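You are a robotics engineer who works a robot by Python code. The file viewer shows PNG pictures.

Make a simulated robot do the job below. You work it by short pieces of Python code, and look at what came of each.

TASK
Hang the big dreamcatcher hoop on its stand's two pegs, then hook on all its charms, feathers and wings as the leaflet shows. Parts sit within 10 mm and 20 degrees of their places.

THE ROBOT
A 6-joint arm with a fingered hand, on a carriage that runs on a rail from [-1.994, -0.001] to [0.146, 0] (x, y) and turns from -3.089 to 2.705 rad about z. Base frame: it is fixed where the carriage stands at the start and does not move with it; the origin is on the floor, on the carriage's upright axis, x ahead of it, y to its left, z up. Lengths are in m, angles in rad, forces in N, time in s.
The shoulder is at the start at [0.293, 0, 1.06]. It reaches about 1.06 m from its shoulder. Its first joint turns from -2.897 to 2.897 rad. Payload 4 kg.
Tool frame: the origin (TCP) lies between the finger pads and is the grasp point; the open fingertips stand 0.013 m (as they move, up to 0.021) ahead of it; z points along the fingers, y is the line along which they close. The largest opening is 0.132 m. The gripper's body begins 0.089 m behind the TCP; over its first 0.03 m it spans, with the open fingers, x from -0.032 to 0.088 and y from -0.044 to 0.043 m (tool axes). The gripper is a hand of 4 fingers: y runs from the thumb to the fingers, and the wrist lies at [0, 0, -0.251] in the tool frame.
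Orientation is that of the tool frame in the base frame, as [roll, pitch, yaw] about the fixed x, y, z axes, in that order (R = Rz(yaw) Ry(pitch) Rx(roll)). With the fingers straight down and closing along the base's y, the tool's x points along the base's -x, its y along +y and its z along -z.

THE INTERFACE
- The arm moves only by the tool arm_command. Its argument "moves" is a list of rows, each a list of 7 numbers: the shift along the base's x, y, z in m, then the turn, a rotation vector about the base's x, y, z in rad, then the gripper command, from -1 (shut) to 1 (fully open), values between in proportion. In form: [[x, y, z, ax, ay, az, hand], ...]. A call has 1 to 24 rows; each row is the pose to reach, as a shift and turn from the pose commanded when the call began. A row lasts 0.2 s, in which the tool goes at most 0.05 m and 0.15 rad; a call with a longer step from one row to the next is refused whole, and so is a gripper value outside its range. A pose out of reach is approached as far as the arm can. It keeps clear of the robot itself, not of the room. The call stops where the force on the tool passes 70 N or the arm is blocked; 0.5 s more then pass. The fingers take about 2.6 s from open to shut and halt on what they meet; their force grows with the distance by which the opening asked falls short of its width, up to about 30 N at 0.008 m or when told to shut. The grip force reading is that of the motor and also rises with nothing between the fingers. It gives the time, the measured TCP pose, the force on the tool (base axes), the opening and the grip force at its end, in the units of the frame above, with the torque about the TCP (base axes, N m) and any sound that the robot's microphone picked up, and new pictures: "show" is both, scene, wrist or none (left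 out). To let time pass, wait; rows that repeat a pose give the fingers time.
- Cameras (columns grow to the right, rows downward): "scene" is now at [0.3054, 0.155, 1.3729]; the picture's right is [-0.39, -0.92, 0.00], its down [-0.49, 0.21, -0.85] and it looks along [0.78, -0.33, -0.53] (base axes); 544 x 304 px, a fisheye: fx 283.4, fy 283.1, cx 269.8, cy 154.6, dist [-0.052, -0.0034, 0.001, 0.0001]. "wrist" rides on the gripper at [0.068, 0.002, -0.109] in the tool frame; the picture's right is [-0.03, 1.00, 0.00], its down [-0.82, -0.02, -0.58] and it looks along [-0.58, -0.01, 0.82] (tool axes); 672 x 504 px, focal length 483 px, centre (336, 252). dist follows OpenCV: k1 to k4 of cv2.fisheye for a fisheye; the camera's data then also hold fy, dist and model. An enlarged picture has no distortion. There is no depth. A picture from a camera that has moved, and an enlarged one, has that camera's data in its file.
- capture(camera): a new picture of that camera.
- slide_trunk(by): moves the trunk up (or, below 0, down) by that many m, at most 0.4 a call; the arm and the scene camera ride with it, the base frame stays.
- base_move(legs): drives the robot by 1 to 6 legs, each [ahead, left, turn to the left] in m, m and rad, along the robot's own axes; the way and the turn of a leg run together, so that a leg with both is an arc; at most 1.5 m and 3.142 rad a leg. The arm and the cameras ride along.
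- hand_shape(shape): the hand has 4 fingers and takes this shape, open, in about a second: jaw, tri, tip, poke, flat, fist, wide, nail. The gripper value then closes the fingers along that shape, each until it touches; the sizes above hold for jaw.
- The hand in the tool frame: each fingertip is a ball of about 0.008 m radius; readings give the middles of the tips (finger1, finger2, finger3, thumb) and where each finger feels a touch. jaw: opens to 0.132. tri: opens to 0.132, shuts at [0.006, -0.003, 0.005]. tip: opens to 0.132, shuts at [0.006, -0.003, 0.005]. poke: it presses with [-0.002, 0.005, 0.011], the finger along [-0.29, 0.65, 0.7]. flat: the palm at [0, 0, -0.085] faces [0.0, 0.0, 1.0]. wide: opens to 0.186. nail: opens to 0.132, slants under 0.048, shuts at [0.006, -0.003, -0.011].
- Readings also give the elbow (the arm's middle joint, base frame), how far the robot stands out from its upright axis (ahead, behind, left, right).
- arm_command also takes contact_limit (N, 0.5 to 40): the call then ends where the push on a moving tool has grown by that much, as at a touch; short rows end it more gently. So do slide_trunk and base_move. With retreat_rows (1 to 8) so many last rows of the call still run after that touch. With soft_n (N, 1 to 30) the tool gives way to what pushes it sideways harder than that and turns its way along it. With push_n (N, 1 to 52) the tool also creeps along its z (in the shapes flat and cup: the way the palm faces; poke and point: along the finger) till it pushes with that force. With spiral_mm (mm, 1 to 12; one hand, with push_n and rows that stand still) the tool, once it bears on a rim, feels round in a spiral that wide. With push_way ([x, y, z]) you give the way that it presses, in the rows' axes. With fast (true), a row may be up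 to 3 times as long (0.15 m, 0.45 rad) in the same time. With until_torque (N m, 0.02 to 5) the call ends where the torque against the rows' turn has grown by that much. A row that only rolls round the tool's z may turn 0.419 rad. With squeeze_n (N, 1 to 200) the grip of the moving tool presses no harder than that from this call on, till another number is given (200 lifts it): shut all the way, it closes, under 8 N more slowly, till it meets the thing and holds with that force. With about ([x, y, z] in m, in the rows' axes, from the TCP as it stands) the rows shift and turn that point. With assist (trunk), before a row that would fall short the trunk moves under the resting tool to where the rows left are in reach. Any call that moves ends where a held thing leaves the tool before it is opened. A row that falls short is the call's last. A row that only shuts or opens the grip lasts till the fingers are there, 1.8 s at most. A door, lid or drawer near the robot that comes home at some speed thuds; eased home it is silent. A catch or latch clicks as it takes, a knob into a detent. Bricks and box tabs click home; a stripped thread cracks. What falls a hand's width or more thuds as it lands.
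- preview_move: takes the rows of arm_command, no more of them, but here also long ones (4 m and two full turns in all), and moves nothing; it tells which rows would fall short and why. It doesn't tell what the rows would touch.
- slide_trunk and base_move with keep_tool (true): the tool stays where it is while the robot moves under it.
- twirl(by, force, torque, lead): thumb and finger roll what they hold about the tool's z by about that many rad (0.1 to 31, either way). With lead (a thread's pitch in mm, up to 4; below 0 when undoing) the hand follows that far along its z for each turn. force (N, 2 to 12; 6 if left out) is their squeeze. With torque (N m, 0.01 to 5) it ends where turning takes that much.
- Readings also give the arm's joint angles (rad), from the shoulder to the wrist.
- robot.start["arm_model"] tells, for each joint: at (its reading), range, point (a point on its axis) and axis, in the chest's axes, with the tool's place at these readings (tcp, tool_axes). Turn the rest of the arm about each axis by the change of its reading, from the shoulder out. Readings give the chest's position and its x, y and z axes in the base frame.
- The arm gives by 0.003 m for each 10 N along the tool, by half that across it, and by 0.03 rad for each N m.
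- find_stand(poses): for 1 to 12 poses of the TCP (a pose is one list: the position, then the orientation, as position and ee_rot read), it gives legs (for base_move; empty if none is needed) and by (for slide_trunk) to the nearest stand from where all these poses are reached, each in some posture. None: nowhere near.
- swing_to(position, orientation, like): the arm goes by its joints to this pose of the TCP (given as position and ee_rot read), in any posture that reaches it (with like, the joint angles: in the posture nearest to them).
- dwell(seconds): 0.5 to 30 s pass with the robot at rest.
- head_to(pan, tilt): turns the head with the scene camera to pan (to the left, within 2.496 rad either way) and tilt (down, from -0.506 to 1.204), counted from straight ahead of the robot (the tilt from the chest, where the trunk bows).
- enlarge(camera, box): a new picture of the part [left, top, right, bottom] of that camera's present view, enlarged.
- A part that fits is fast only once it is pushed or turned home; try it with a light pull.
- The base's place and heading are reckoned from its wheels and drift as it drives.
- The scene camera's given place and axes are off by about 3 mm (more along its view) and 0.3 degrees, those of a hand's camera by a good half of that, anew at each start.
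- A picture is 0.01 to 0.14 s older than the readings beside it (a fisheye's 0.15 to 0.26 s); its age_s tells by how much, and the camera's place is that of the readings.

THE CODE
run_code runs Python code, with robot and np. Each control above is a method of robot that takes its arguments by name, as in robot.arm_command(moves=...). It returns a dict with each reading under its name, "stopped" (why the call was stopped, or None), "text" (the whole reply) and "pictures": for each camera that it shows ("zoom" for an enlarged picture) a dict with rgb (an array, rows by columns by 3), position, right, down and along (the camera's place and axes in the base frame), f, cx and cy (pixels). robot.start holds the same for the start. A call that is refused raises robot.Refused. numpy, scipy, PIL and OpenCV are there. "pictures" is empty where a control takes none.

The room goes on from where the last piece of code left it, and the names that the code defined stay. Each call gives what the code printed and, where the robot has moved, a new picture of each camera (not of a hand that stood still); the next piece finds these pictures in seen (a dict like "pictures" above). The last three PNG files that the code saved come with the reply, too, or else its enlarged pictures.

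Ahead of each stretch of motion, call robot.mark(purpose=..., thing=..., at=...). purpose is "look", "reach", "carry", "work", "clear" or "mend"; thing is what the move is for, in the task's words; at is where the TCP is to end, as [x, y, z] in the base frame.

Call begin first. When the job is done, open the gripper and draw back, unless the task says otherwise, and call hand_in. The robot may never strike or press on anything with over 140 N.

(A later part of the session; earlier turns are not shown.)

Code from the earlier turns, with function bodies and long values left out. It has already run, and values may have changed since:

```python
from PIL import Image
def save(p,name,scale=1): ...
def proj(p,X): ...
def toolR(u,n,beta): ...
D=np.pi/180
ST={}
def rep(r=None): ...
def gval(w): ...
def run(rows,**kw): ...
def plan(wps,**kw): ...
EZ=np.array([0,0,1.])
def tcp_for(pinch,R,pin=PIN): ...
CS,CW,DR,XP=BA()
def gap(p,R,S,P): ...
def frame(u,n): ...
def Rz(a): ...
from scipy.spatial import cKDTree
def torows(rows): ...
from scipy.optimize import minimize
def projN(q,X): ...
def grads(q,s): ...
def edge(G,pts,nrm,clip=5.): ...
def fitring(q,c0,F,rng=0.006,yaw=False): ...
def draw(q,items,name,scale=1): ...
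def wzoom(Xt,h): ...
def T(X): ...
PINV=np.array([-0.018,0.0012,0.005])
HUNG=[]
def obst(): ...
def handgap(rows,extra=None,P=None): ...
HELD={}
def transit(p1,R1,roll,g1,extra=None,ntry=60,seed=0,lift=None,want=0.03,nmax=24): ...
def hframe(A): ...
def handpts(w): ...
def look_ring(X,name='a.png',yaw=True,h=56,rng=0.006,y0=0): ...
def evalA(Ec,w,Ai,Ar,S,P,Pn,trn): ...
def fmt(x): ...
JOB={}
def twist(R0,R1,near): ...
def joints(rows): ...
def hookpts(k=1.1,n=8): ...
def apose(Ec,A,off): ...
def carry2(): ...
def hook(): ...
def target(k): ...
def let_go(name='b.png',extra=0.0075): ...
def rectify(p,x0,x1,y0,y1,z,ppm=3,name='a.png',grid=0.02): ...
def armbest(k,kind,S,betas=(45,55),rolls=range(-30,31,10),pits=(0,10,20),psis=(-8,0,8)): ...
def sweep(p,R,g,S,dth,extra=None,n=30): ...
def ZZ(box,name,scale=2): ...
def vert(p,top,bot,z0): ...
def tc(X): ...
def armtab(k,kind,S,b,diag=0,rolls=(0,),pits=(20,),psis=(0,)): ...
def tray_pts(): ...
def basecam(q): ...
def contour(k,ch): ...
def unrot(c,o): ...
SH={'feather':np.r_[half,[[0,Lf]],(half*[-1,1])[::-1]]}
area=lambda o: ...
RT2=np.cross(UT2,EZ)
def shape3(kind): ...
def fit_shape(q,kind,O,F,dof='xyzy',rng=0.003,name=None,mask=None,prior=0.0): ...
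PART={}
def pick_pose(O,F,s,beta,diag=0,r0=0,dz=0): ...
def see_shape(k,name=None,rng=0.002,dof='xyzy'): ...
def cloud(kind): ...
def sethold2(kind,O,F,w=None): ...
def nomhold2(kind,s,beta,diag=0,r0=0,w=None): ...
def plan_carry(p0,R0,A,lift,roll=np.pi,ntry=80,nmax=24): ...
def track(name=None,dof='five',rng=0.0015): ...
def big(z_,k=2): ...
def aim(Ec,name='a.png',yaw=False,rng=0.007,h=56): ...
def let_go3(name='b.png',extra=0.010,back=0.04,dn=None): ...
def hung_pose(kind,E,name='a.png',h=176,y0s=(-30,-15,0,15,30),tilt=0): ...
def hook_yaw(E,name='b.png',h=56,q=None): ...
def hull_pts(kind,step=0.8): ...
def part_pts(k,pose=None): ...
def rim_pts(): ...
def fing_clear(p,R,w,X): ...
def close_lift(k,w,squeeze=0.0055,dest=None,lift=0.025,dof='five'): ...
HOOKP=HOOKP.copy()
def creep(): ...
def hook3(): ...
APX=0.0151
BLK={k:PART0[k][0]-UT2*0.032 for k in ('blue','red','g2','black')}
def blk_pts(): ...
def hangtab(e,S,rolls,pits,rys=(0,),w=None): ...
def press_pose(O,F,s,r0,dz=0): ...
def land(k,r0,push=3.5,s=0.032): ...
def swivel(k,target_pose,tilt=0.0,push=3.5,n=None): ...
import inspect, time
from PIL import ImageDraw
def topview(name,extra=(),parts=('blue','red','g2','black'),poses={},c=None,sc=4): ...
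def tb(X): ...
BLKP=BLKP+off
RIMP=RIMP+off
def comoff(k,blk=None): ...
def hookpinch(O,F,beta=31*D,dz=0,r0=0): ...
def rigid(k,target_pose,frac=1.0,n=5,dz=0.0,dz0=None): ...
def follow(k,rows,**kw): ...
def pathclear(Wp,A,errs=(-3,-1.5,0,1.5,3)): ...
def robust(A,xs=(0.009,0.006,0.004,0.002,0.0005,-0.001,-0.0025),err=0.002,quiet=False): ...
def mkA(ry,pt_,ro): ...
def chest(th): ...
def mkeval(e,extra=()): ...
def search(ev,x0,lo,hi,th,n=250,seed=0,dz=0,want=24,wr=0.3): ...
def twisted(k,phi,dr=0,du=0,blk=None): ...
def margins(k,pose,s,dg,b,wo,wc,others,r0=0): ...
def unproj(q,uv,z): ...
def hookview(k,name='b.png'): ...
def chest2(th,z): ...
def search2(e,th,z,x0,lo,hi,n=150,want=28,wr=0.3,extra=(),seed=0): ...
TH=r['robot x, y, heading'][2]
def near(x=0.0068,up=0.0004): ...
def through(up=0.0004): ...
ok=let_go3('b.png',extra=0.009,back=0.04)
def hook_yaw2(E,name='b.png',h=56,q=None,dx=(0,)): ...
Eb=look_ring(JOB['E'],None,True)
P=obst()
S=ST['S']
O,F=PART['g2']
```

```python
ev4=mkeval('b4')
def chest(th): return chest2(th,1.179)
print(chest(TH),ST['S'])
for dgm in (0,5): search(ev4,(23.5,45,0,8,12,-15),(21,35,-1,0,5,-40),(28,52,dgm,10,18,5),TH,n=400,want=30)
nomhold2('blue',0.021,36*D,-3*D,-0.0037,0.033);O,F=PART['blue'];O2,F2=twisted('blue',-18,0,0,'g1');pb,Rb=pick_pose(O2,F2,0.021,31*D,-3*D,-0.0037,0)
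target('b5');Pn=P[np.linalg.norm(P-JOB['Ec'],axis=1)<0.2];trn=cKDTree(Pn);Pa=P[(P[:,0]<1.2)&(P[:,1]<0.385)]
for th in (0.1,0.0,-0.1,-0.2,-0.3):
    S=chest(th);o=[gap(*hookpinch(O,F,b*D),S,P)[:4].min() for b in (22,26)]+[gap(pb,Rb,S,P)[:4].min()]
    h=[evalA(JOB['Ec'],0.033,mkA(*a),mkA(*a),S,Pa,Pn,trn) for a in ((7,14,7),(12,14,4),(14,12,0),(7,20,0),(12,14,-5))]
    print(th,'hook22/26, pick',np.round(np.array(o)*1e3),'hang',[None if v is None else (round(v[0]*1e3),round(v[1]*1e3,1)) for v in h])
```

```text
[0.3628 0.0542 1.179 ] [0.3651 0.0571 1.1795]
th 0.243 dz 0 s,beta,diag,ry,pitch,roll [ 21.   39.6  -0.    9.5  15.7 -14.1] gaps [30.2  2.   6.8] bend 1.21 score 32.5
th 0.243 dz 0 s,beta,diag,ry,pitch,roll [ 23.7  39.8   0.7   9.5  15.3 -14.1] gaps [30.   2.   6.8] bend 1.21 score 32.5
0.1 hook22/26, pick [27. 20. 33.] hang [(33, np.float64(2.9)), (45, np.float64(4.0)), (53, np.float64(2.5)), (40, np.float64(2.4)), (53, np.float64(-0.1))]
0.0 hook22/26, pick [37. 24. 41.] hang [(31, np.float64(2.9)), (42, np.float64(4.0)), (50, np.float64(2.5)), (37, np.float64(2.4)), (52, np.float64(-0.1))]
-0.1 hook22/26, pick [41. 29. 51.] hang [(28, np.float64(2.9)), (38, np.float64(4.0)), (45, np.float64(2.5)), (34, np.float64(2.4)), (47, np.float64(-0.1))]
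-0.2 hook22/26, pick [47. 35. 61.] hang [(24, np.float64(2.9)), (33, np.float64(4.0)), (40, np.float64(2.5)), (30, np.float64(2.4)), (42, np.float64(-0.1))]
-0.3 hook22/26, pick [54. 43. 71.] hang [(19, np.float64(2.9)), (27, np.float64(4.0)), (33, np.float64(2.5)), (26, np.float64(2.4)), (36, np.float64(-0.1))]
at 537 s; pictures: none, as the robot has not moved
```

```python
O,F=PART['g2'];BB,DG,SS=39*D,4*D,0.0228;pg,Rg=pick_pose(O,F,SS,BB,DG,0,0.0);p1=pg+[0,0,0.028];print(gap(pg,Rg,ST['S'],P).round(3))
best=None
for lift,seed in (([[0.03,0.02,0.25],[0.0,0.06,0.25]],0),([[0.0,0.0,0.3],[0.0,0.1,0.2]],1)):
    rows,cc,hh=transit(p1,Rg,twist(ST['cR'],Rg,-np.pi),gval(0.034),lift=lift,ntry=90,nmax=30,seed=seed,want=0.033)
    L=sum(np.linalg.norm(a[0]-b[0]) for a,b in zip(rows[1:],rows[:-1]));print('L %.3f'%L,np.array([r_[0] for r_ in rows[::4]]).round(3).tolist())
    sc_=min(cc[:,:4].min(),0.033)-0.02*L
    if best is None or sc_>best[0]: best=(sc_,rows,cc,hh)
_,rows,cc,hh=best;print(cc[:,:4].min(1).round(3),hh.round(3));print(joints(rows)[[0,len(rows)//2,-1]].round(2))
```

```text
[0.045 0.035 0.049 0.214 1.415 0.752]
25 rows; arm gaps [0.0344 0.0346 0.0345 0.0724] bend 1.16..1.43 reach 0.747 hand gap mid 0.031 ends 0.037 0.049 via [[0.17, 0.09, 0.13], [-0.1, -0.04, 0.3]]
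L 0.614 [[0.862, -0.072, 0.908], [0.899, -0.063, 0.949], [0.897, -0.119, 1.011], [0.836, -0.249, 1.049], [0.774, -0.375, 1.019], [0.762, -0.428, 0.932], [0.779, -0.428, 0.866]]
25 rows; arm gaps [0.0393 0.0341 0.0344 0.0702] bend 1.16..1.45 reach 0.747 hand gap mid 0.028 ends 0.035 0.049 via [[0.11, -0.01, 0.29], [-0.1, -0.04, 0.23]]
L 0.619 [[0.86, -0.075, 0.912], [0.881, -0.093, 0.991], [0.869, -0.166, 1.067], [0.814, -0.286, 1.075], [0.764, -0.389, 1.01], [0.761, -0.429, 0.919], [0.779, -0.428, 0.866]]
[0.036 0.035 0.035 0.034 0.035 0.037 0.037 0.035 0.035 0.037 0.043 0.035 0.034 0.045 0.058 0.06  0.062 0.06  0.046 0.035 0.035 0.036 0.035 0.035
 0.035] [0.037 0.043 0.05  0.057 0.065 0.068 0.069 0.068 0.06  0.051 0.042 0.031 0.053 0.047 0.052 0.077 0.106 0.135 0.155 0.132 0.108 0.087 0.069 0.056
 0.049]
[[ 0.26  0.96  0.    1.61 -0.56  1.16  1.97  0.  ]
 [ 0.61  0.8   0.    1.44 -0.49  1.41 -0.21  0.  ]
 [ 0.93  1.28  0.    0.96 -0.47  1.43 -2.18  0.  ]]
at 537 s; pictures: none, as the robot has not moved
```

```python
HELD['name']='green feather';robot.mark(purpose='reach',thing='green feather',at=list(map(float,pg)))
for ch in (rows[:13],):
    print(robot.preview_move(moves=torows(ch))['text'][:120])
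r=run(rows+rows[-1:]);rep();print(r['fingertips'])
q,s=see_shape('g2','a.png',0.008);comoff('g2')
o2=wzoom(T(BLK['red']),132);draw(o2,[(projN(o2,tb(BLKP))[0],(255,0,0))],'b.png')
```

```text
every row is in reach
fingertips at the last pose, as now bent (base frame): [[0.853, -0.234, 1.026], [0.858, -0.268, 1.
t 543.3 stop None p [0.7805, -0.4284, 0.8651] F [-0.1, -0.6, 0.8] w 0.0341 gf 0.1 
  q [0.932, 1.279, 0.0, 0.96, -0.471, 1.431, -2.178] chest [0.365, 0.0571, 1.1796] elbow [0.6856, -0.2073, 1.2628] base [0.138, -0.0023, 0.243]
[[0.0183, 0.0253, 0.005], [-0.0184, 0.0248, 0.0041], [-0.0179, -0.0248, 0.0058], [0.0184, -0.0244, 0.0049]]
g2 at [ 0.8124 -0.4237  0.8224] change (r,u,n,.,.,yaw) [ 2.2  0.3 -0.2  0.   0.  -0.1] score 0.95 | pinch in part (r,s,n) [-2.2 23.1 28.2]
g2 COM off block r 1.9 u -1.9 z 0.8224, twist -0.5
at 543 s; pictures: scene, wrist, a.png, b.png
```

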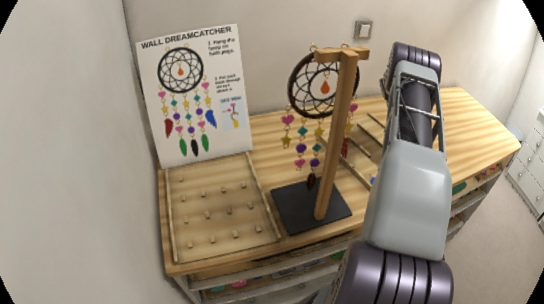

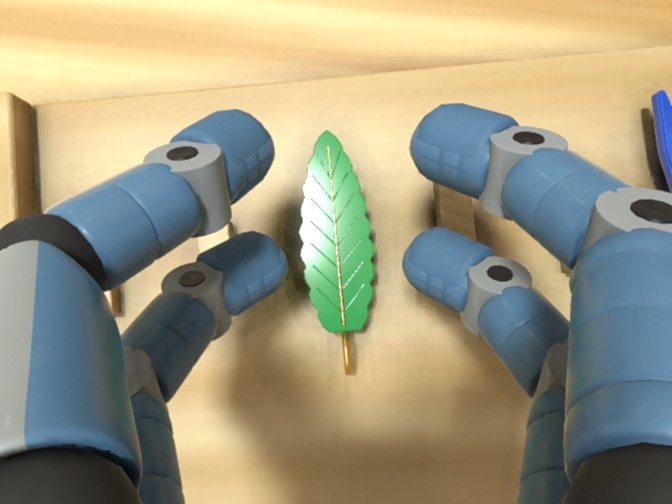

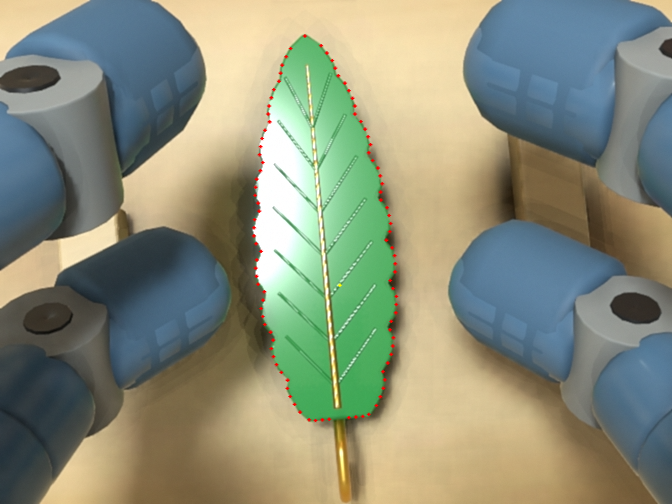

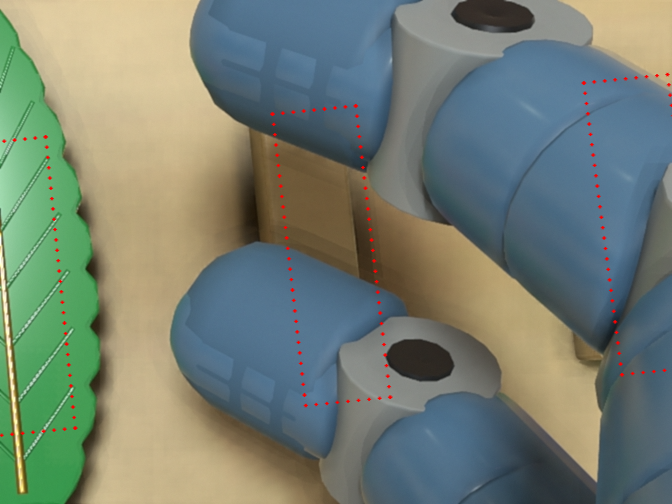

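```python
O,F=PART['g2'];O=np.r_[O[:2],0.8226];pg,Rg=pick_pose(O,F,SS,BB,DG,0,0.0)
print(fing_clear(pg,Rg,0.034,BLKP+RT2*0.0022).round(1))
rows=plan([(pg+[0,0,0.006],Rg,ST['g'],0.006)]);rows+=[rows[-1]]
r=run(rows);rep()
q,s=see_shape('g2','a.png',0.002)
z=robot.enlarge(camera='scene',box=[265,90,375,200])['pictures']['zoom'];save(z,'b.png',2)
```

```text
[20.   3.7  4.  22.4]
t 544.4 stop None p [0.7819, -0.4322, 0.8429] F [-0.2, 0.0, 0.3] w 0.0341 gf 0.1 
  q [0.934, 1.328, 0.0, 0.916, -0.471, 1.424, -2.173] chest [0.3651, 0.0572, 1.1795] elbow [0.693, -0.2093, 1.2444] base [0.138, -0.0023, 0.243]
g2 at [ 0.8121 -0.4229  0.8225] change (r,u,n,.,.,yaw) [-0.8 -0.1  0.1  0.   0.   0.2] score 0.92 | pinch in part (r,s,n) [ 0.8 22.7  6.1]
at 544 s; pictures: scene, wrist, a.png, b.png
```

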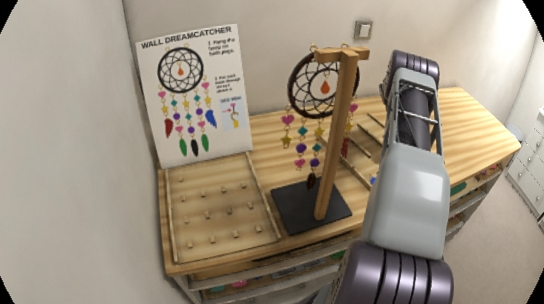

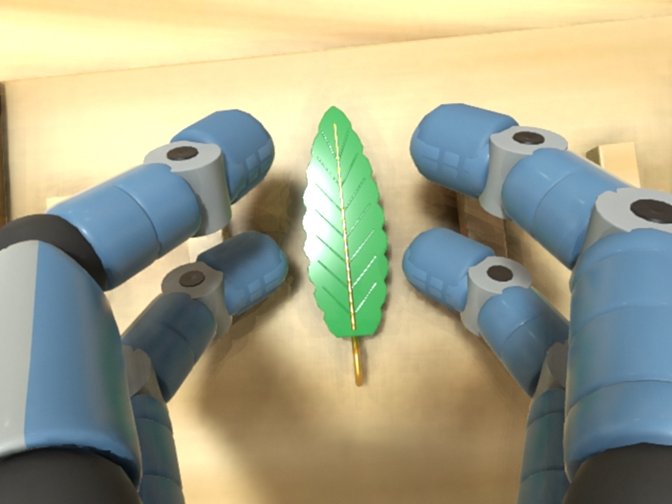

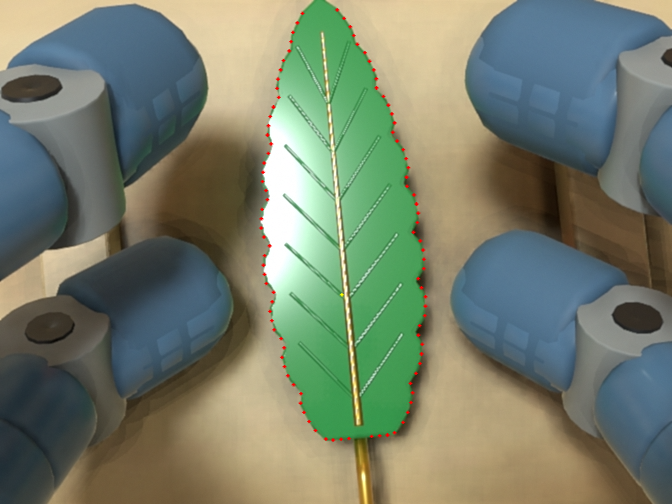

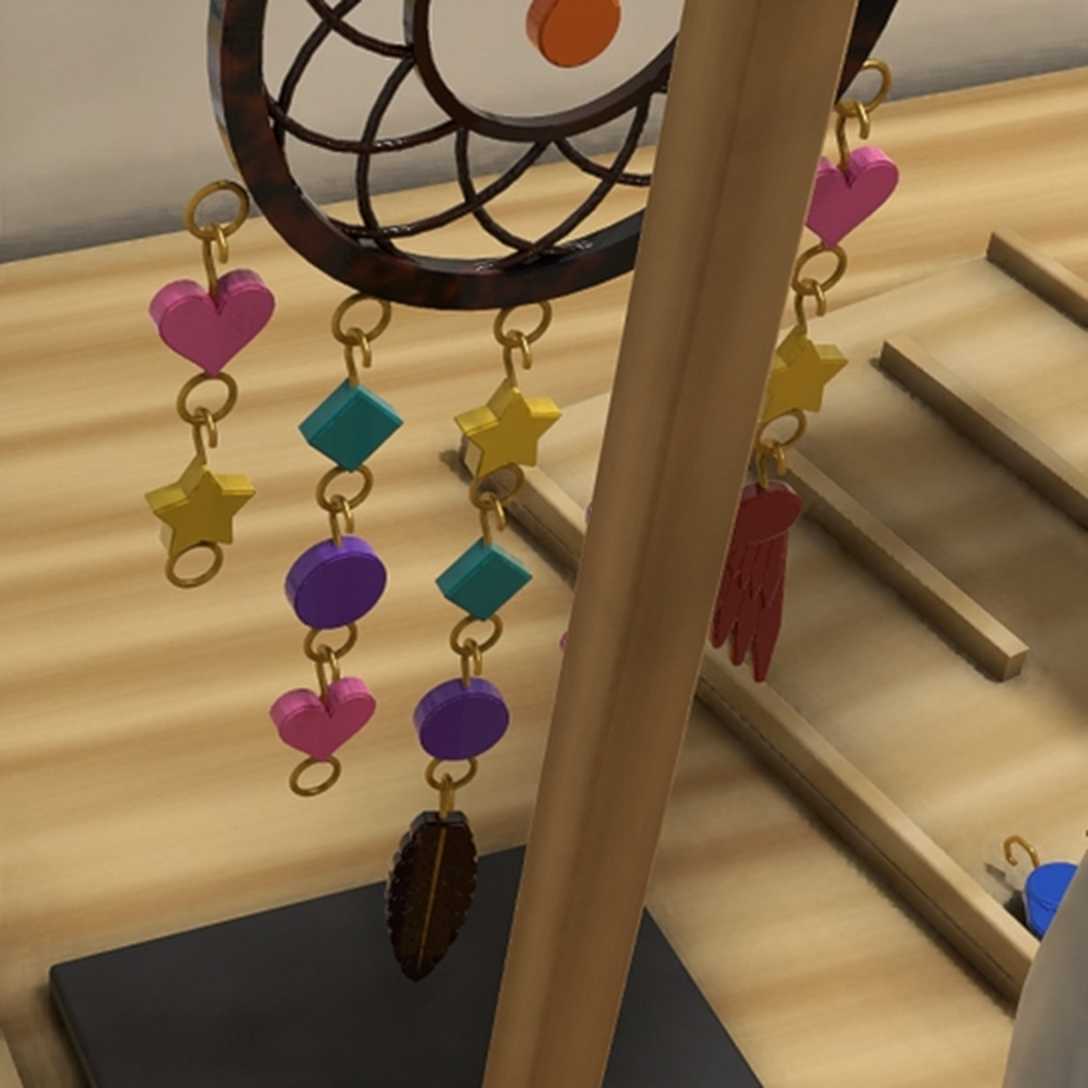

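```python
print(CS)
zc=robot.enlarge(camera='scene',box=[295,150,335,195])['pictures']['zoom'];print({k:v for k,v in zc.items() if k!='rgb'},np.asarray(zc['rgb']).shape)
qz=big(zc,2);save(qz,'a.png')
print(proj(qz,np.array([0.789,-0.064,0.9425])))
```

```text
[ 0.0007 -0.0004 -0.0004 -0.0013 -0.0018  0.0017]
{'position': array([0.3306, 0.1996, 1.4758]), 'right': array([-0.298 , -0.9546,  0.    ]), 'down': array([-0.6513,  0.2033, -0.7311]), 'along': array([ 0.6978, -0.2179, -0.6823]), 'f': 2029.4, 'cx': -59.0, 'cy': 139.8, 'age_s': 0.208} (544, 544, 3)
[515.8026 481.9513]
at 544 s; pictures: a.png
```

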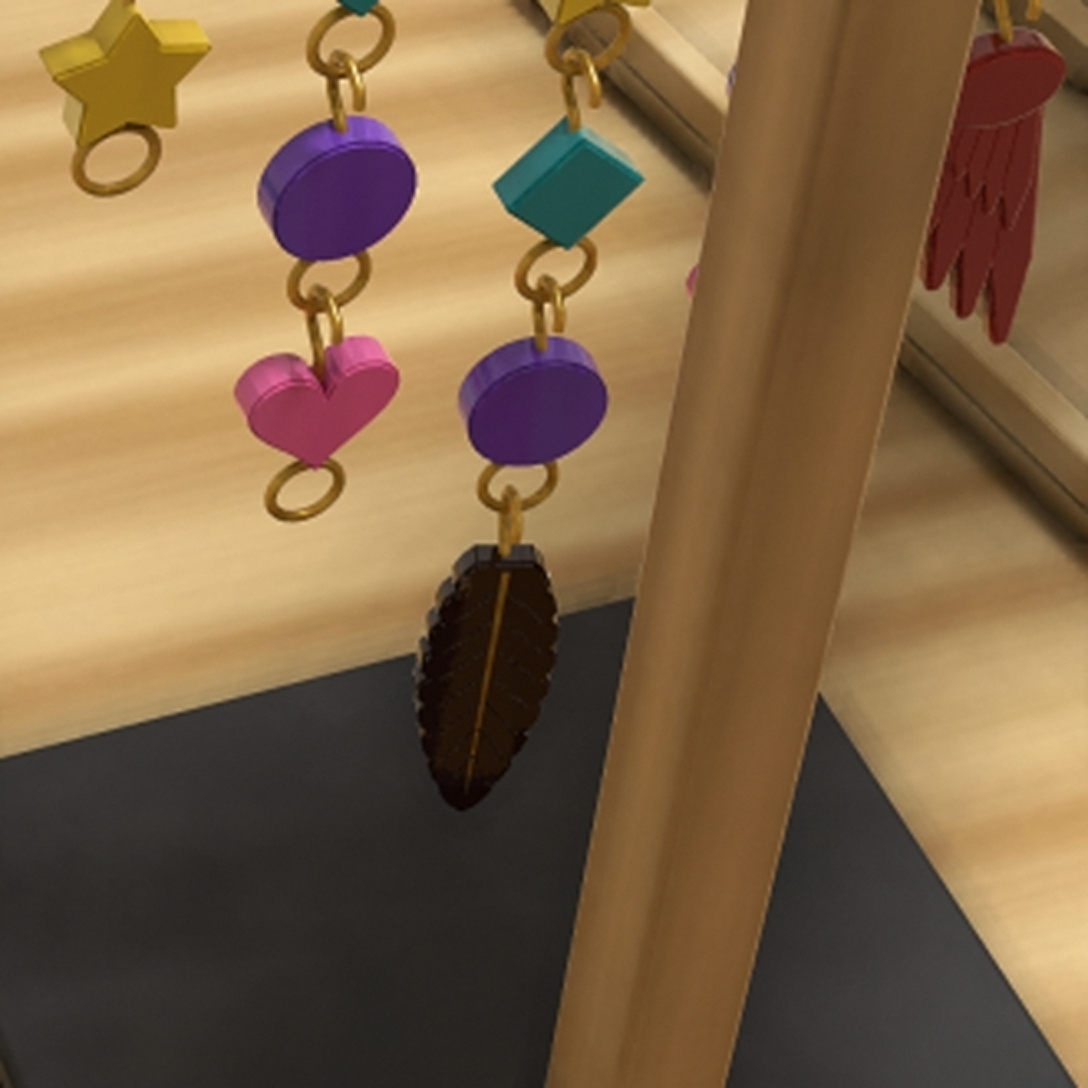

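```python
O,F=PART['g2'];O=np.r_[O[:2],0.8226];pg,Rg=pick_pose(O,F,SS,BB,DG,0,0.0)
target('b4');JOB['Ec']=JOB['Ec']+[0,0.002,-0.001];nomhold2('feather',SS,41*D,3*D,0,0.0248)
A=mkA(9.5,15,-14)/D;best=None
for lift,seed in (([[-0.1,-0.04,0.3],[0.15,0.09,0.13]],0),([[-0.1,-0.04,0.25],[0.11,0.0,0.27]],1)):
    rows,cc,hh=plan_carry(pg+[0,0,0.025],Rg,A,lift,roll=np.pi,ntry=90,nmax=30)
    L=sum(np.linalg.norm(a[0]-b[0]) for a,b in zip(rows[1:],rows[:-1]));print('L %.3f'%L,np.array([r_[0] for r_ in rows[::4]]).round(3).tolist())
    sc_=min(cc[:,:4].min(),0.033)-0.02*L+min(hh[3:-3].min(),0.025)
    if best is None or sc_>best[0]: best=(sc_,rows,cc,hh)
_,JOB['rows'],cc,hh=best;print(cc[:,:4].min(1).round(3),hh.round(3))
rows=plan([(pg,Rg,ST['g'],0.003)]);rows+=[rows[-1]]
r=run(rows);rep();print(r['fingertips'],r.get('touch'))
q,s=see_shape('g2','a.png',0.002,'xyzy')
```

```text
24 rows; arm gaps [0.0418 0.032  0.0305 0.061 ] bend 1.18..1.48 reach 0.744 hand gap mid 0.027 ends 0.053 0.013 via [[-0.07, -0.06, 0.28], [0.19, 0.15, 0.1]]
L 0.647 [[0.777, -0.431, 0.872], [0.768, -0.422, 0.953], [0.803, -0.317, 1.024], [0.865, -0.155, 1.028], [0.898, -0.022, 0.982], [0.865, -0.004, 0.932]]
23 rows; arm gaps [0.0418 0.0318 0.0311 0.061 ] bend 1.18..1.48 reach 0.743 hand gap mid 0.035 ends 0.051 0.013 via [[-0.09, -0.02, 0.22], [0.17, -0.01, 0.17]]
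L 0.595 [[0.776, -0.43, 0.87], [0.762, -0.416, 0.94], [0.794, -0.329, 1.014], [0.862, -0.182, 1.034], [0.887, -0.065, 0.991], [0.852, -0.025, 0.93]]
[0.036 0.036 0.037 0.036 0.032 0.033 0.045 0.049 0.047 0.045 0.037 0.031 0.036 0.041 0.036 0.035 0.036 0.038 0.04  0.041 0.041 0.041 0.042] [0.051 0.062 0.078 0.097 0.117 0.139 0.127 0.099 0.069 0.052 0.059 0.036 0.037 0.045 0.052 0.057 0.055 0.051 0.043 0.035 0.028 0.016 0.013]
t 545.4 stop None p [0.7803, -0.4285, 0.8373] F [-0.7, 0.7, -0.3] w 0.0341 gf 0.1 
  q [0.934, 1.333, 0.0, 0.92, -0.471, 1.417, -2.168] chest [0.3651, 0.0571, 1.1795] elbow [0.6916, -0.2094, 1.2382] base [0.138, -0.0023, 0.243]
[[0.0183, 0.0253, 0.005], [-0.0184, 0.0248, 0.0041], [-0.0179, -0.0248, 0.0058], [0.0184, -0.0244, 0.0049]] None
g2 at [ 0.8118 -0.4237  0.8219] change (r,u,n,.,.,yaw) [ 0.8 -0.4 -0.6  0.   0.   0.1] score 0.92 | pinch in part (r,s,n) [-0.8 22.3  0.7]
at 545 s; pictures: scene, wrist, a.png
```

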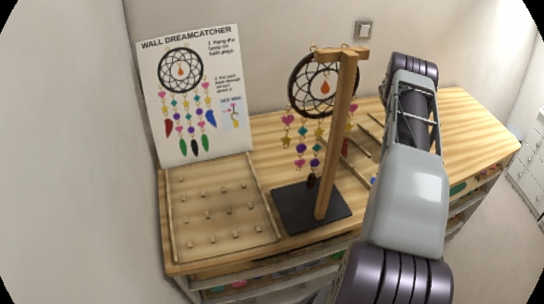

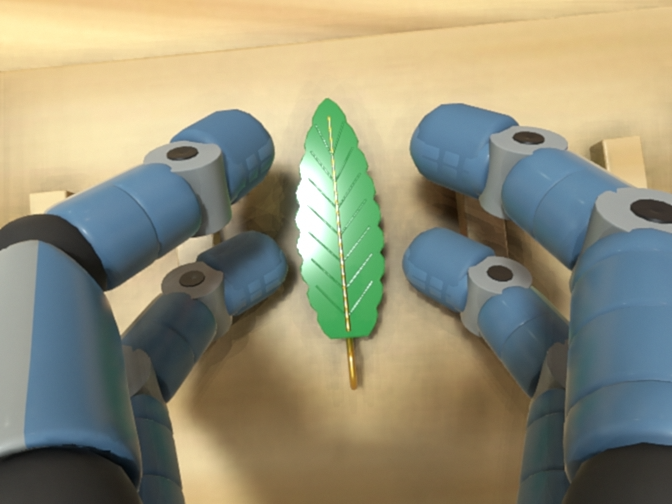

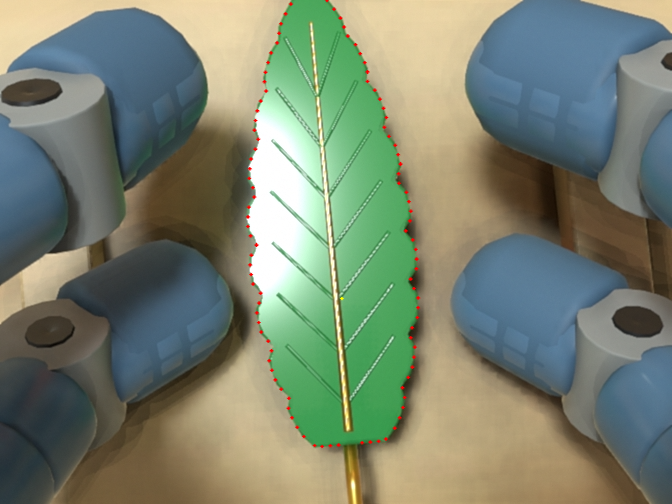

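```python
ok=close_lift('g2',0.0252,squeeze=0.006);print(ok);rep()
Fh_=HELD['F'];print('diag',np.arcsin(Fh_[1,1])/D)
hangtab('b4',ST['S'],rolls=(-20,-14,-8),pits=(12,15,18),rys=(4,9,13));JOB['Ec']=JOB['Ec']+[0,0.002,-0.001]
```

```text
[None, [-0.0183, 0.0129, 0.0058], [-0.0169, -0.0116, 0.0058], None] [0.0123, 0.0193, -0.0188, -0.0147] 0.1
g2 at [ 0.8116 -0.4226  0.8219] change (r,u,n,.,.,yaw) [-1.   0.   0.   0.   0.   0.1] score 0.75 | pinch in part (r,s,n) [ 0.2 22.4  0.7]
[None, [-0.0179, 0.0115, 0.0053], [-0.0181, -0.0132, 0.0059], None]
held: change [ 0.5 -0.  -1.3  0.5  0.   0.2] score 0.88 | pinch (r,s,n) [-0.2 22.2  2. ] beta 39.5
True
t 548.5 stop None p [0.7802, -0.4291, 0.8628] F [0.7, 0.0, -0.5] w 0.0197 gf 0.1 
  q [0.934, 1.288, 0.0, 0.946, -0.471, 1.433, -2.178] chest [0.3651, 0.0572, 1.1795] elbow [0.6898, -0.2076, 1.2569] base [0.138, -0.0023, 0.243]
diag 4.418592054544869
b4 arm/fingers/body mm; rows roll, cols pitch (12, 15, 18) res yaw (4, 9, 13)
  -20  21/-1.4/ 5  31/ 1.5/ 7  39/ 3.8/ 7 |  30/ 0.3/ 7  39/ 3.1/ 7  45/ 5.4/ 7 |  35/ 1.9/ 7  40/ 4.8/ 7  42/ 7.1/ 7
  -14  19/-1.1/ 7  27/ 1.5/ 7  35/ 3.6/ 7 |  26/ 0.6/ 7  36/ 3.2/ 7  40/ 5.3/ 7 |  29/ 2.3/ 7  35/ 4.9/ 7  38/ 7.0/ 7
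   -8  16/ 0.1/ 7  24/ 2.4/ 7  30/ 4.3/ 7 |  18/ 1.6/ 7  28/ 4.0/ 7  35/ 6.0/ 7 |  21/ 3.2/ 7  30/ 5.7/ 7  33/ 7.7/ 7
at 548 s; pictures: scene, wrist, a.png, c.png
```

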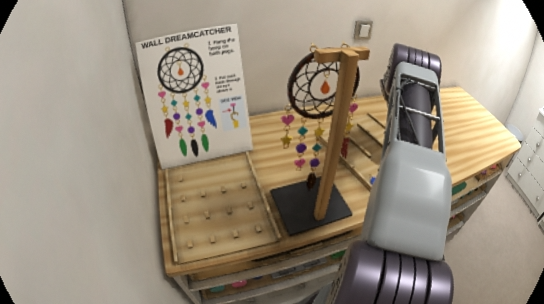

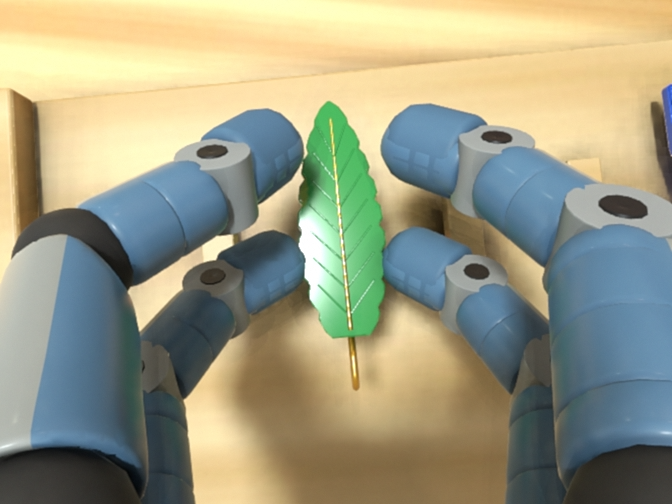

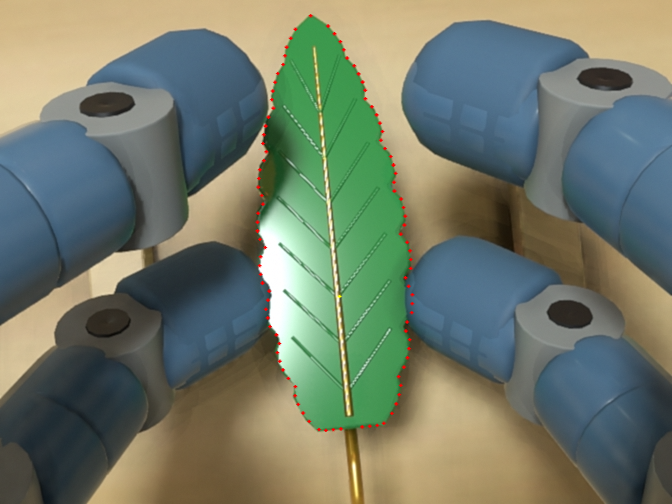

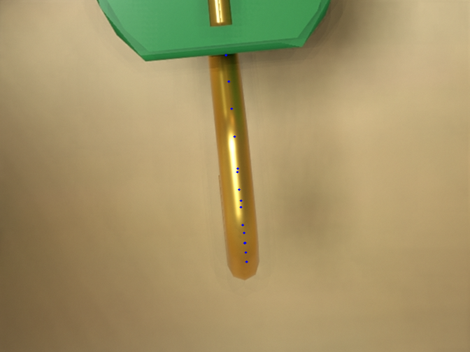

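```python
x,s=track(None);JOB['Ai']=mkA(9.5,15,-14)
carry2();print(gap(ST['p'],ST['R'],ST['S'],obst()).round(3))
```

```text
held: change [-0.  -0.   0.1  0.2  0.  -0.1] score 0.89 | pinch (r,s,n) [-0.2 22.2  1.9] beta 39.7
t 553.6 stop None p [0.8397, -0.0243, 0.9142] F [-0.7, -0.2, -0.8] w 0.0192 gf 0.1 
  q [0.25, 0.932, 0.0, 1.613, -0.344, 1.215, 1.78] chest [0.3651, 0.0572, 1.1795] elbow [0.7312, 0.0563, 1.3984] base [0.138, -0.0023, 0.243]
[None, [-0.0178, 0.0137, 0.0066], [-0.0175, -0.0126, 0.0062], None]
held: change [-0.3 -0.2  0.6  0.4  0.  -0.9] score 0.82 | pinch (r,s,n) [ 0.  22.1  1.3] beta 40.1
hook shift -0.1 -0.1 0.8 eye [ 0.7894 -0.0201  0.9535] vs exp [-0.0026  0.0009  0.0007] scores 0.91 1.24 | apex-eye (r,u,n) [ 0.0004 -0.0031  0.0204]
[0.044 0.052 0.042 0.066 1.217 0.613]
at 554 s; pictures: scene, wrist, b.png
```

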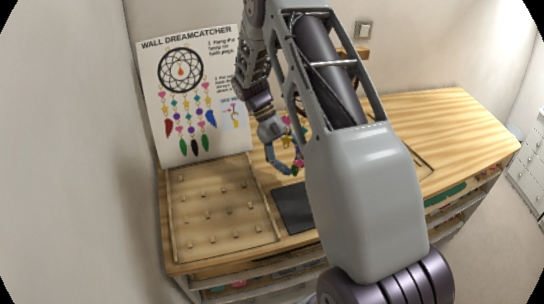

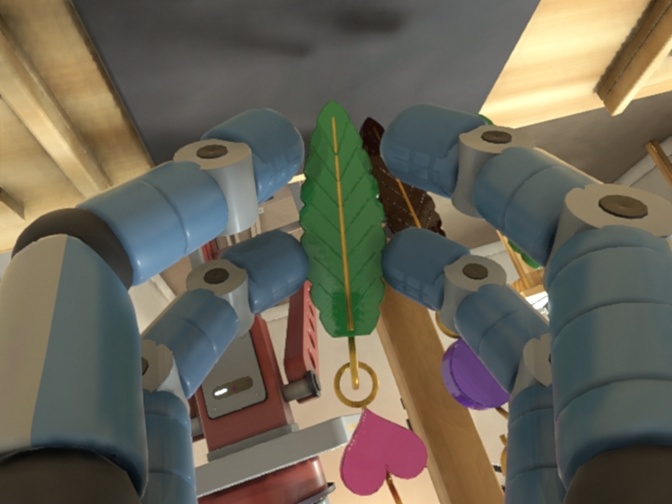

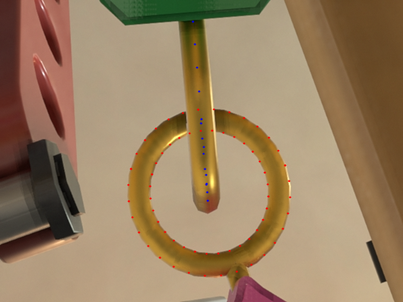

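```python
JOB['Ar']=mkA(5,19,-11)
robot.mark(purpose='carry',thing='green feather',at=list(map(float,apose(JOB['E'],JOB['Ar'],[-0.002,0,-0.004])[0])))
near();rep()
```

```text
held: change [ 0.  -0.  -0.  -0.1  0.   0. ] score 0.82 | pinch (r,s,n) [ 0.  22.   1.3] beta 40.0
hook shift -0.0 -0.0 -0.1 eye [ 0.7901 -0.0217  0.9533] vs exp [ 0.0007 -0.0016 -0.0002] scores 0.92 1.23 | apex-eye (r,u,n) [0.0014 0.0031 0.0075]
apex-eye xyz [6.  3.3 4.5] want [6.8 1.7 4.4] ls [-1.   -0.15 -0.07]
[[4.0, 1.5, 4.4, 0.9], [2.0, 1.3, 3.9, 0.6], [0.5, 1.0, 3.8, 0.6], [-1.0, 0.8, 3.5, 0.8]]
t 555.0 stop None p [0.8266, -0.0225, 0.9169] F [0.1, 0.2, -0.1] w 0.0193 gf 0.1 
  q [0.251, 0.901, 0.0, 1.67, -0.342, 1.18, 1.775] chest [0.3651, 0.0572, 1.1795] elbow [0.7241, 0.0532, 1.414] base [0.138, -0.0023, 0.243]
at 555 s; pictures: scene, wrist, b.png
```

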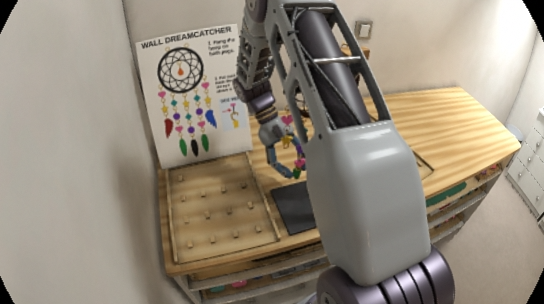

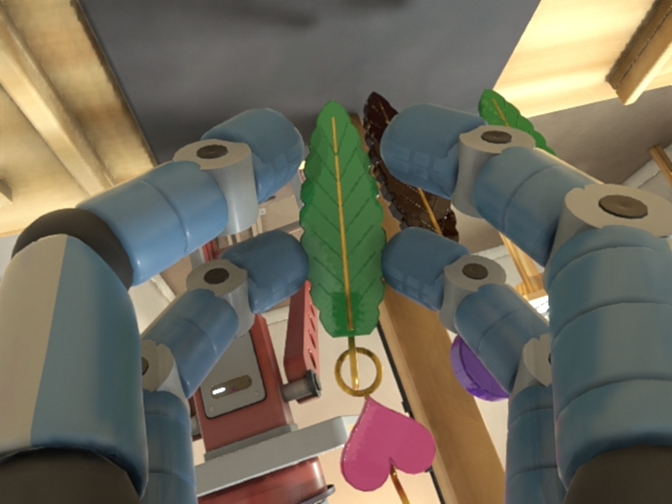

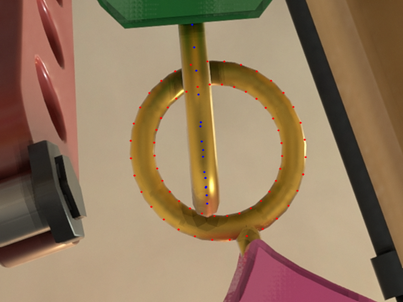

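```python
ok=through(0.0001);print(ok);rep();print(gap(ST['p'],ST['R'],ST['S'],obst()).round(3))
```

```text
held: change [-0.  -0.   0.2  0.2  0.  -0.2] score 0.82 | pinch (r,s,n) [ 0.  22.   1.2] beta 40.2
hook shift -0.0 -0.0 0.3 eye [ 0.7889 -0.0221  0.9537] vs exp [-0.0012 -0.0004  0.0004] scores 0.82 1.21 | apex-eye (r,u,n) [ 0.0014 -0.0016 -0.0022]
True
t 557.6 stop None p [0.8173, -0.0258, 0.9096] F [-0.4, 0.7, -0.6] w 0.0192 gf 0.0 
  q [0.257, 0.902, 0.0, 1.7, -0.349, 1.152, 1.784] chest [0.3651, 0.0572, 1.1795] elbow [0.7206, 0.0525, 1.408] base [0.138, -0.0023, 0.243]
[0.054 0.063 0.036 0.043 1.152 0.59 ]
at 558 s; pictures: scene, wrist, c.png, a.png
```

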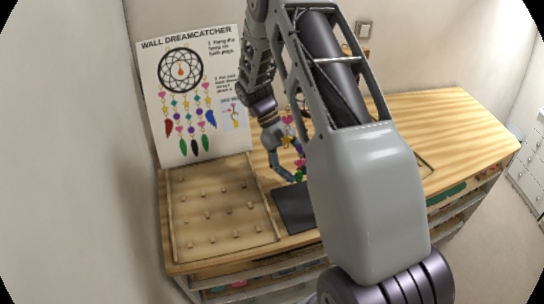

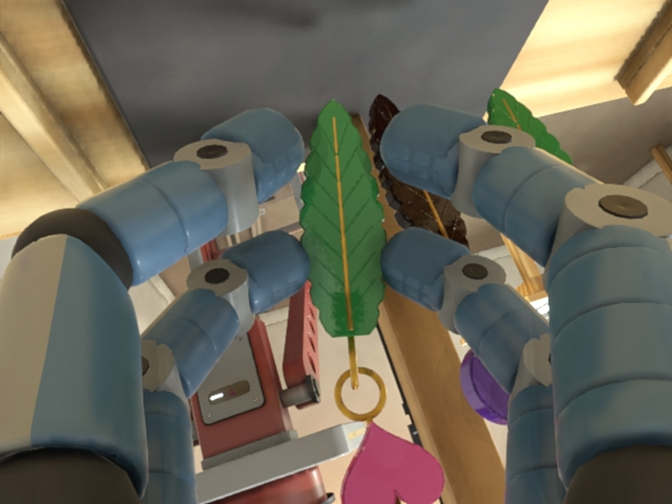

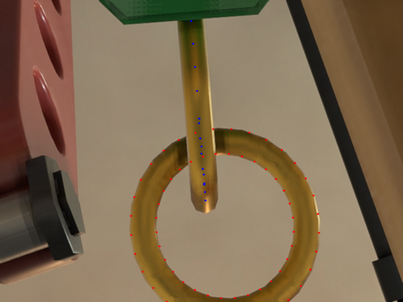

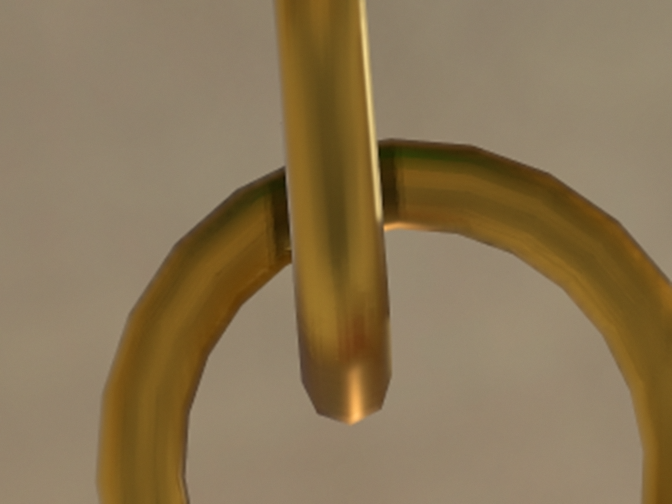

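```python
ok=let_go3('b.png',extra=0.009,back=0.04);print(ok)
if ok:
    Eb=look_ring(JOB['E'],None,True);hook_yaw2(Eb,'a.png')
    Ek=look_ring(np.array([0.789,-0.065,0.9425]),None,True);hook_yaw2(Ek,'c.png')
```

```text
held: change [-0.  -0.1 -0.   0.3  0.   0.8] score 0.81 | pinch (r,s,n) [ 0.1 21.9  1.2] beta 40.5
hook shift -0.1 -0.1 0.2 eye [ 0.7901 -0.022   0.9535] vs exp [ 0.0012  0.0001 -0.0002] scores 0.67 1.19 | apex-eye (r,u,n) [ 0.     -0.0027 -0.0038]
apex-eye xyz [-0.0027 -0.0008 -0.0037]
t 562.1 stop None p [0.8585, -0.0213, 0.9101] F [-0.1, 0.8, 0.1] w 0.0338 gf 0.1 
  q [0.284, 0.927, 0.0, 1.581, -0.262, 1.173, 1.726] chest [0.3651, 0.0571, 1.1795] elbow [0.7304, 0.043, 1.4002] base [0.138, -0.0023, 0.243]
head pan, tilt: [-0.55, 0.75]
True
ring [ 0.7952 -0.0225  0.9523] vs [ 0.0063 -0.0003 -0.0014] yaw -2 score 0.90
[(-32, np.float64(0.53)), (-28, np.float64(0.52)), (-24, np.float64(0.5)), (-20, np.float64(0.54)), (-16, np.float64(0.61)), (-12, np.float64(0.54)), (-8, np.float64(0.73)), (-4, np.float64(0.77)), (0, np.float64(0.79)), (4, np.float64(0.8)), (8, np.float64(0.67)), (12, np.float64(0.63)), (16, np.float64(0.65)), (20, np.float64(0.51)), (24, np.float64(0.54)), (28, np.float64(0.53)), (32, np.float64(0.51))]
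hook yaw 6 roll 0.1 shift -0.6 -0.4 score 0.88 (view 6)
ring [ 0.7907 -0.064   0.9413] vs [ 0.0017  0.001  -0.0012] yaw -6 score 0.87
[(-32, np.float64(0.5)), (-28, np.float64(0.44)), (-24, np.float64(0.45)), (-20, np.float64(0.45)), (-16, np.float64(0.5)), (-12, np.float64(0.47)), (-8, np.float64(0.56)), (-4, np.float64(0.5)), (0, np.float64(0.5)), (4, np.float64(0.5)), (8, np.float64(0.48)), (12, np.float64(0.47)), (16, np.float64(0.5)), (20, np.float64(0.44)), (24, np.float64(0.43)), (28, np.float64(0.48)), (32, np.float64(0.31))]
hook yaw -9 roll 10.5 shift -0.0 0.8 score 0.57 (view 18)
at 562 s; pictures: scene, wrist, b.png, a.png, c.png
```

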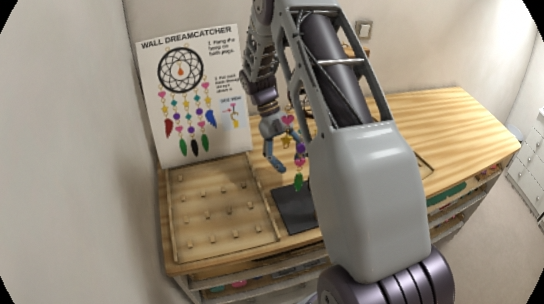

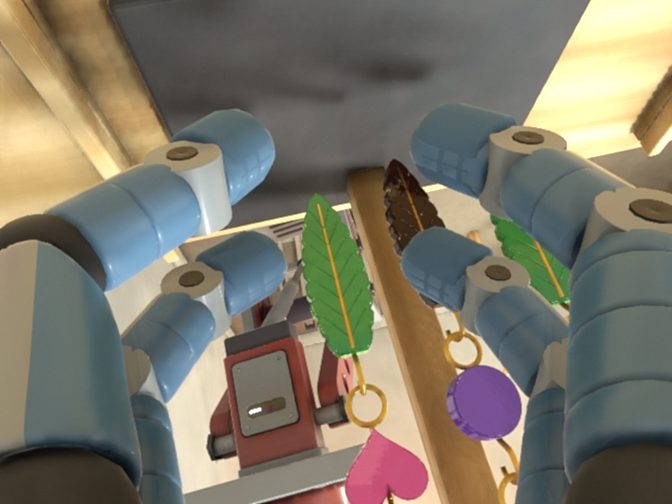

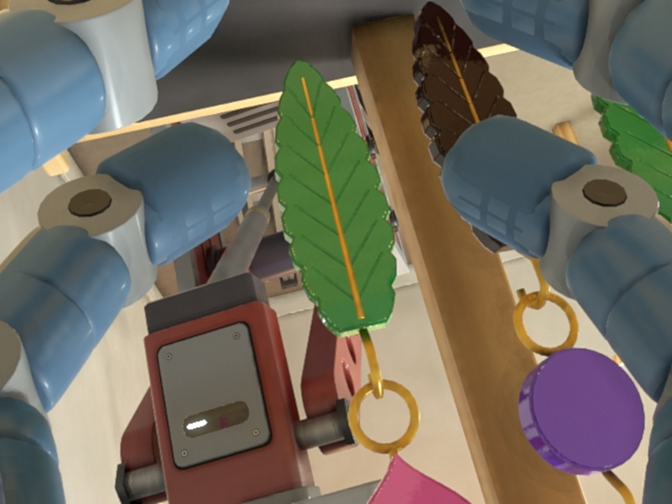

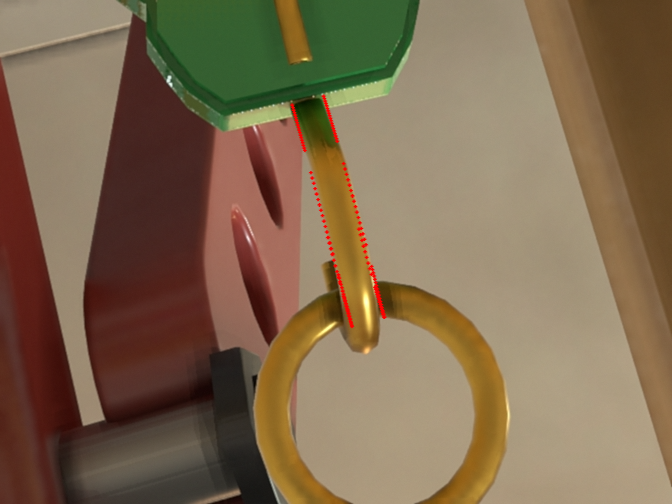

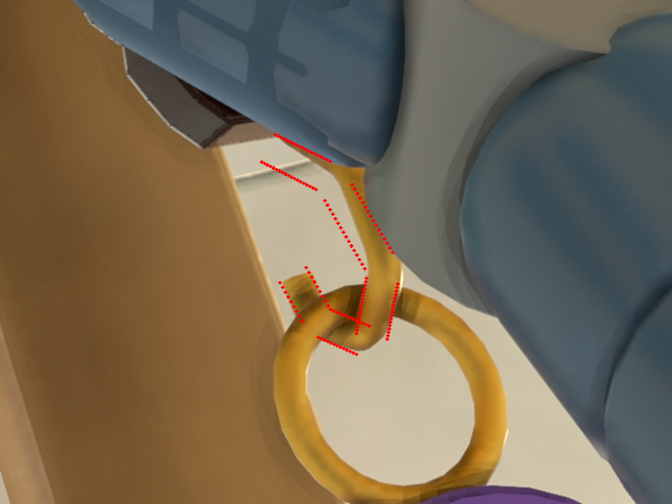

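```python
print(len(HUNG),[h.mean(0).round(3).tolist() for h in HUNG[-5:]])
ik_=[i for i,h in enumerate(HUNG) if abs(h.mean(0)[1]+0.065)<0.008 and h.mean(0)[2]<0.93][0]
nb=np.concatenate([h for i,h in enumerate(HUNG) if i!=ik_ and h.mean(0)[2]<0.97 and abs(h.mean(0)[1]+0.065)>0.02]);up_=np.concatenate([h for i,h in enumerate(HUNG) if h.mean(0)[2]>=0.93]);trn=cKDTree(np.r_[nb,up_]);P=obst();Pa=P[(P[:,0]<1.2)&(P[:,1]<0.385)]
def sqpose(s,psi,beta,roll,d):
    Fh,n=hframe(np.array([psi,0,roll])*D);R=toolR(Fh[:,1],Fh[:,2],beta*D);cen=np.array([0.792,-0.0645,0.9425-0.0044-APX-s]);return tcp_for(cen+n*(0.003+0.008+d),R,PINV),R
for beta in (50,56,62):
  for roll in (-25,-35,-45):
    o=[]
    for w in (0.004,0.008):
        p,R=sqpose(0.024,5,beta,roll,-0.008);H=handpts(w);o.append('%4.1f'%((trn.query(p+H[:,:3]@R.T)[0]-H[:,3]).min()*1e3))
    print(beta,roll,(gap(p,R,ST['S'],Pa)[:4]*1e3).round(),o)
```

```text
18 [[0.792, -0.109, 0.903], [0.792, -0.065, 1.188], [0.792, -0.149, 0.99], [0.792, -0.064, 0.893], [0.792, -0.022, 0.904]]
50 -25 [14. 25. 18. 45.] ['-0.0', '-1.4']
50 -35 [21. 17. 26. 46.] [' 0.2', '-0.9']
50 -45 [35. 26. 34. 47.] [' 0.5', ' 0.2']
56 -25 [37. 47. 22. 34.] ['-1.4', '-2.4']
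56 -35 [34. 39. 34. 36.] ['-1.4', '-2.0']
56 -45 [43. 39. 43. 38.] ['-1.3', '-1.5']
62 -25 [58. 67. 18. 23.] ['-3.1', '-3.3']
62 -35 [52. 58. 32. 26.] ['-3.2', '-3.1']
62 -45 [54. 55. 49. 29.] ['-3.1', '-3.2']
at 562 s; pictures: none, as the robot has not moved
```

```python
def overlay_hook(q,ap,yaws,box,name,sc=6):
    ims=[]
    for a in yaws:
        F=frame(EZ,[np.cos(a*D),np.sin(a*D),0]);hk=ap+hookpts(n=5)@F.T;o=ap+np.array([0,0,-APX]);sh=SH['feather']*1e-3
        fr=o+np.c_[sh[:,0],-sh[:,1],np.full(len(sh),-0.003)]@F.T
        im=Image.fromarray(np.asarray(q['rgb']).astype('uint8')).crop(box);im=im.resize((im.width*sc,im.height*sc),Image.BICUBIC);d=ImageDraw.Draw(im)
        for X,col in ((hk,'blue'),(fr[::2],'red')):
            for u_,v_ in (projN(q,X)[0]-box[:2])*sc: d.ellipse([u_-1.5,v_-1.5,u_+1.5,v_+1.5],fill=col)
        ims.append(im)
    W_=Image.new('RGB',(sum(i.width for i in ims),ims[0].height));x=0
    for i in ims: W_.paste(i,(x,0));x+=i.width
    W_.save(name)
c,F2,s=fitring(qz,np.array([0.789,-0.064,0.9425]),frame(EZ,[np.cos(-6*D),np.sin(-6*D),0]),0.004,False);print(c,s)
v=c-qz['position'];Es=qz['position']+v*(0.789-qz['position'][0])/v[0];print(Es)
overlay_hook(qz,Es+[0,0,-0.0044],(-10,-15,-20),(470,470,560,600),'a.png',5)
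hook_yaw2(Es,None,q=qz)
qk=wzoom(T(np.array([0.79,-0.064,0.935])),40);save(qk,'b.png');qk=basecam(qk)
```

```text
[ 0.7794 -0.0589  0.9534] 0.7380401179994769
[ 0.789  -0.0644  0.9423]
[(-32, np.float64(0.42)), (-28, np.float64(0.5)), (-24, np.float64(0.53)), (-20, np.float64(0.43)), (-16, np.float64(0.47)), (-12, np.float64(0.48)), (-8, np.float64(0.47)), (-4, np.float64(0.42)), (0, np.float64(0.37)), (4, np.float64(0.34)), (8, np.float64(0.43)), (12, np.float64(0.43)), (16, np.float64(0.4)), (20, np.float64(0.32)), (24, np.float64(0.39)), (28, np.float64(0.45)), (32, np.float64(0.29))]
hook yaw -23 roll -6.7 shift 1.8 -3.2 score 0.53 (view 150)
at 562 s; pictures: a.png, b.png
```

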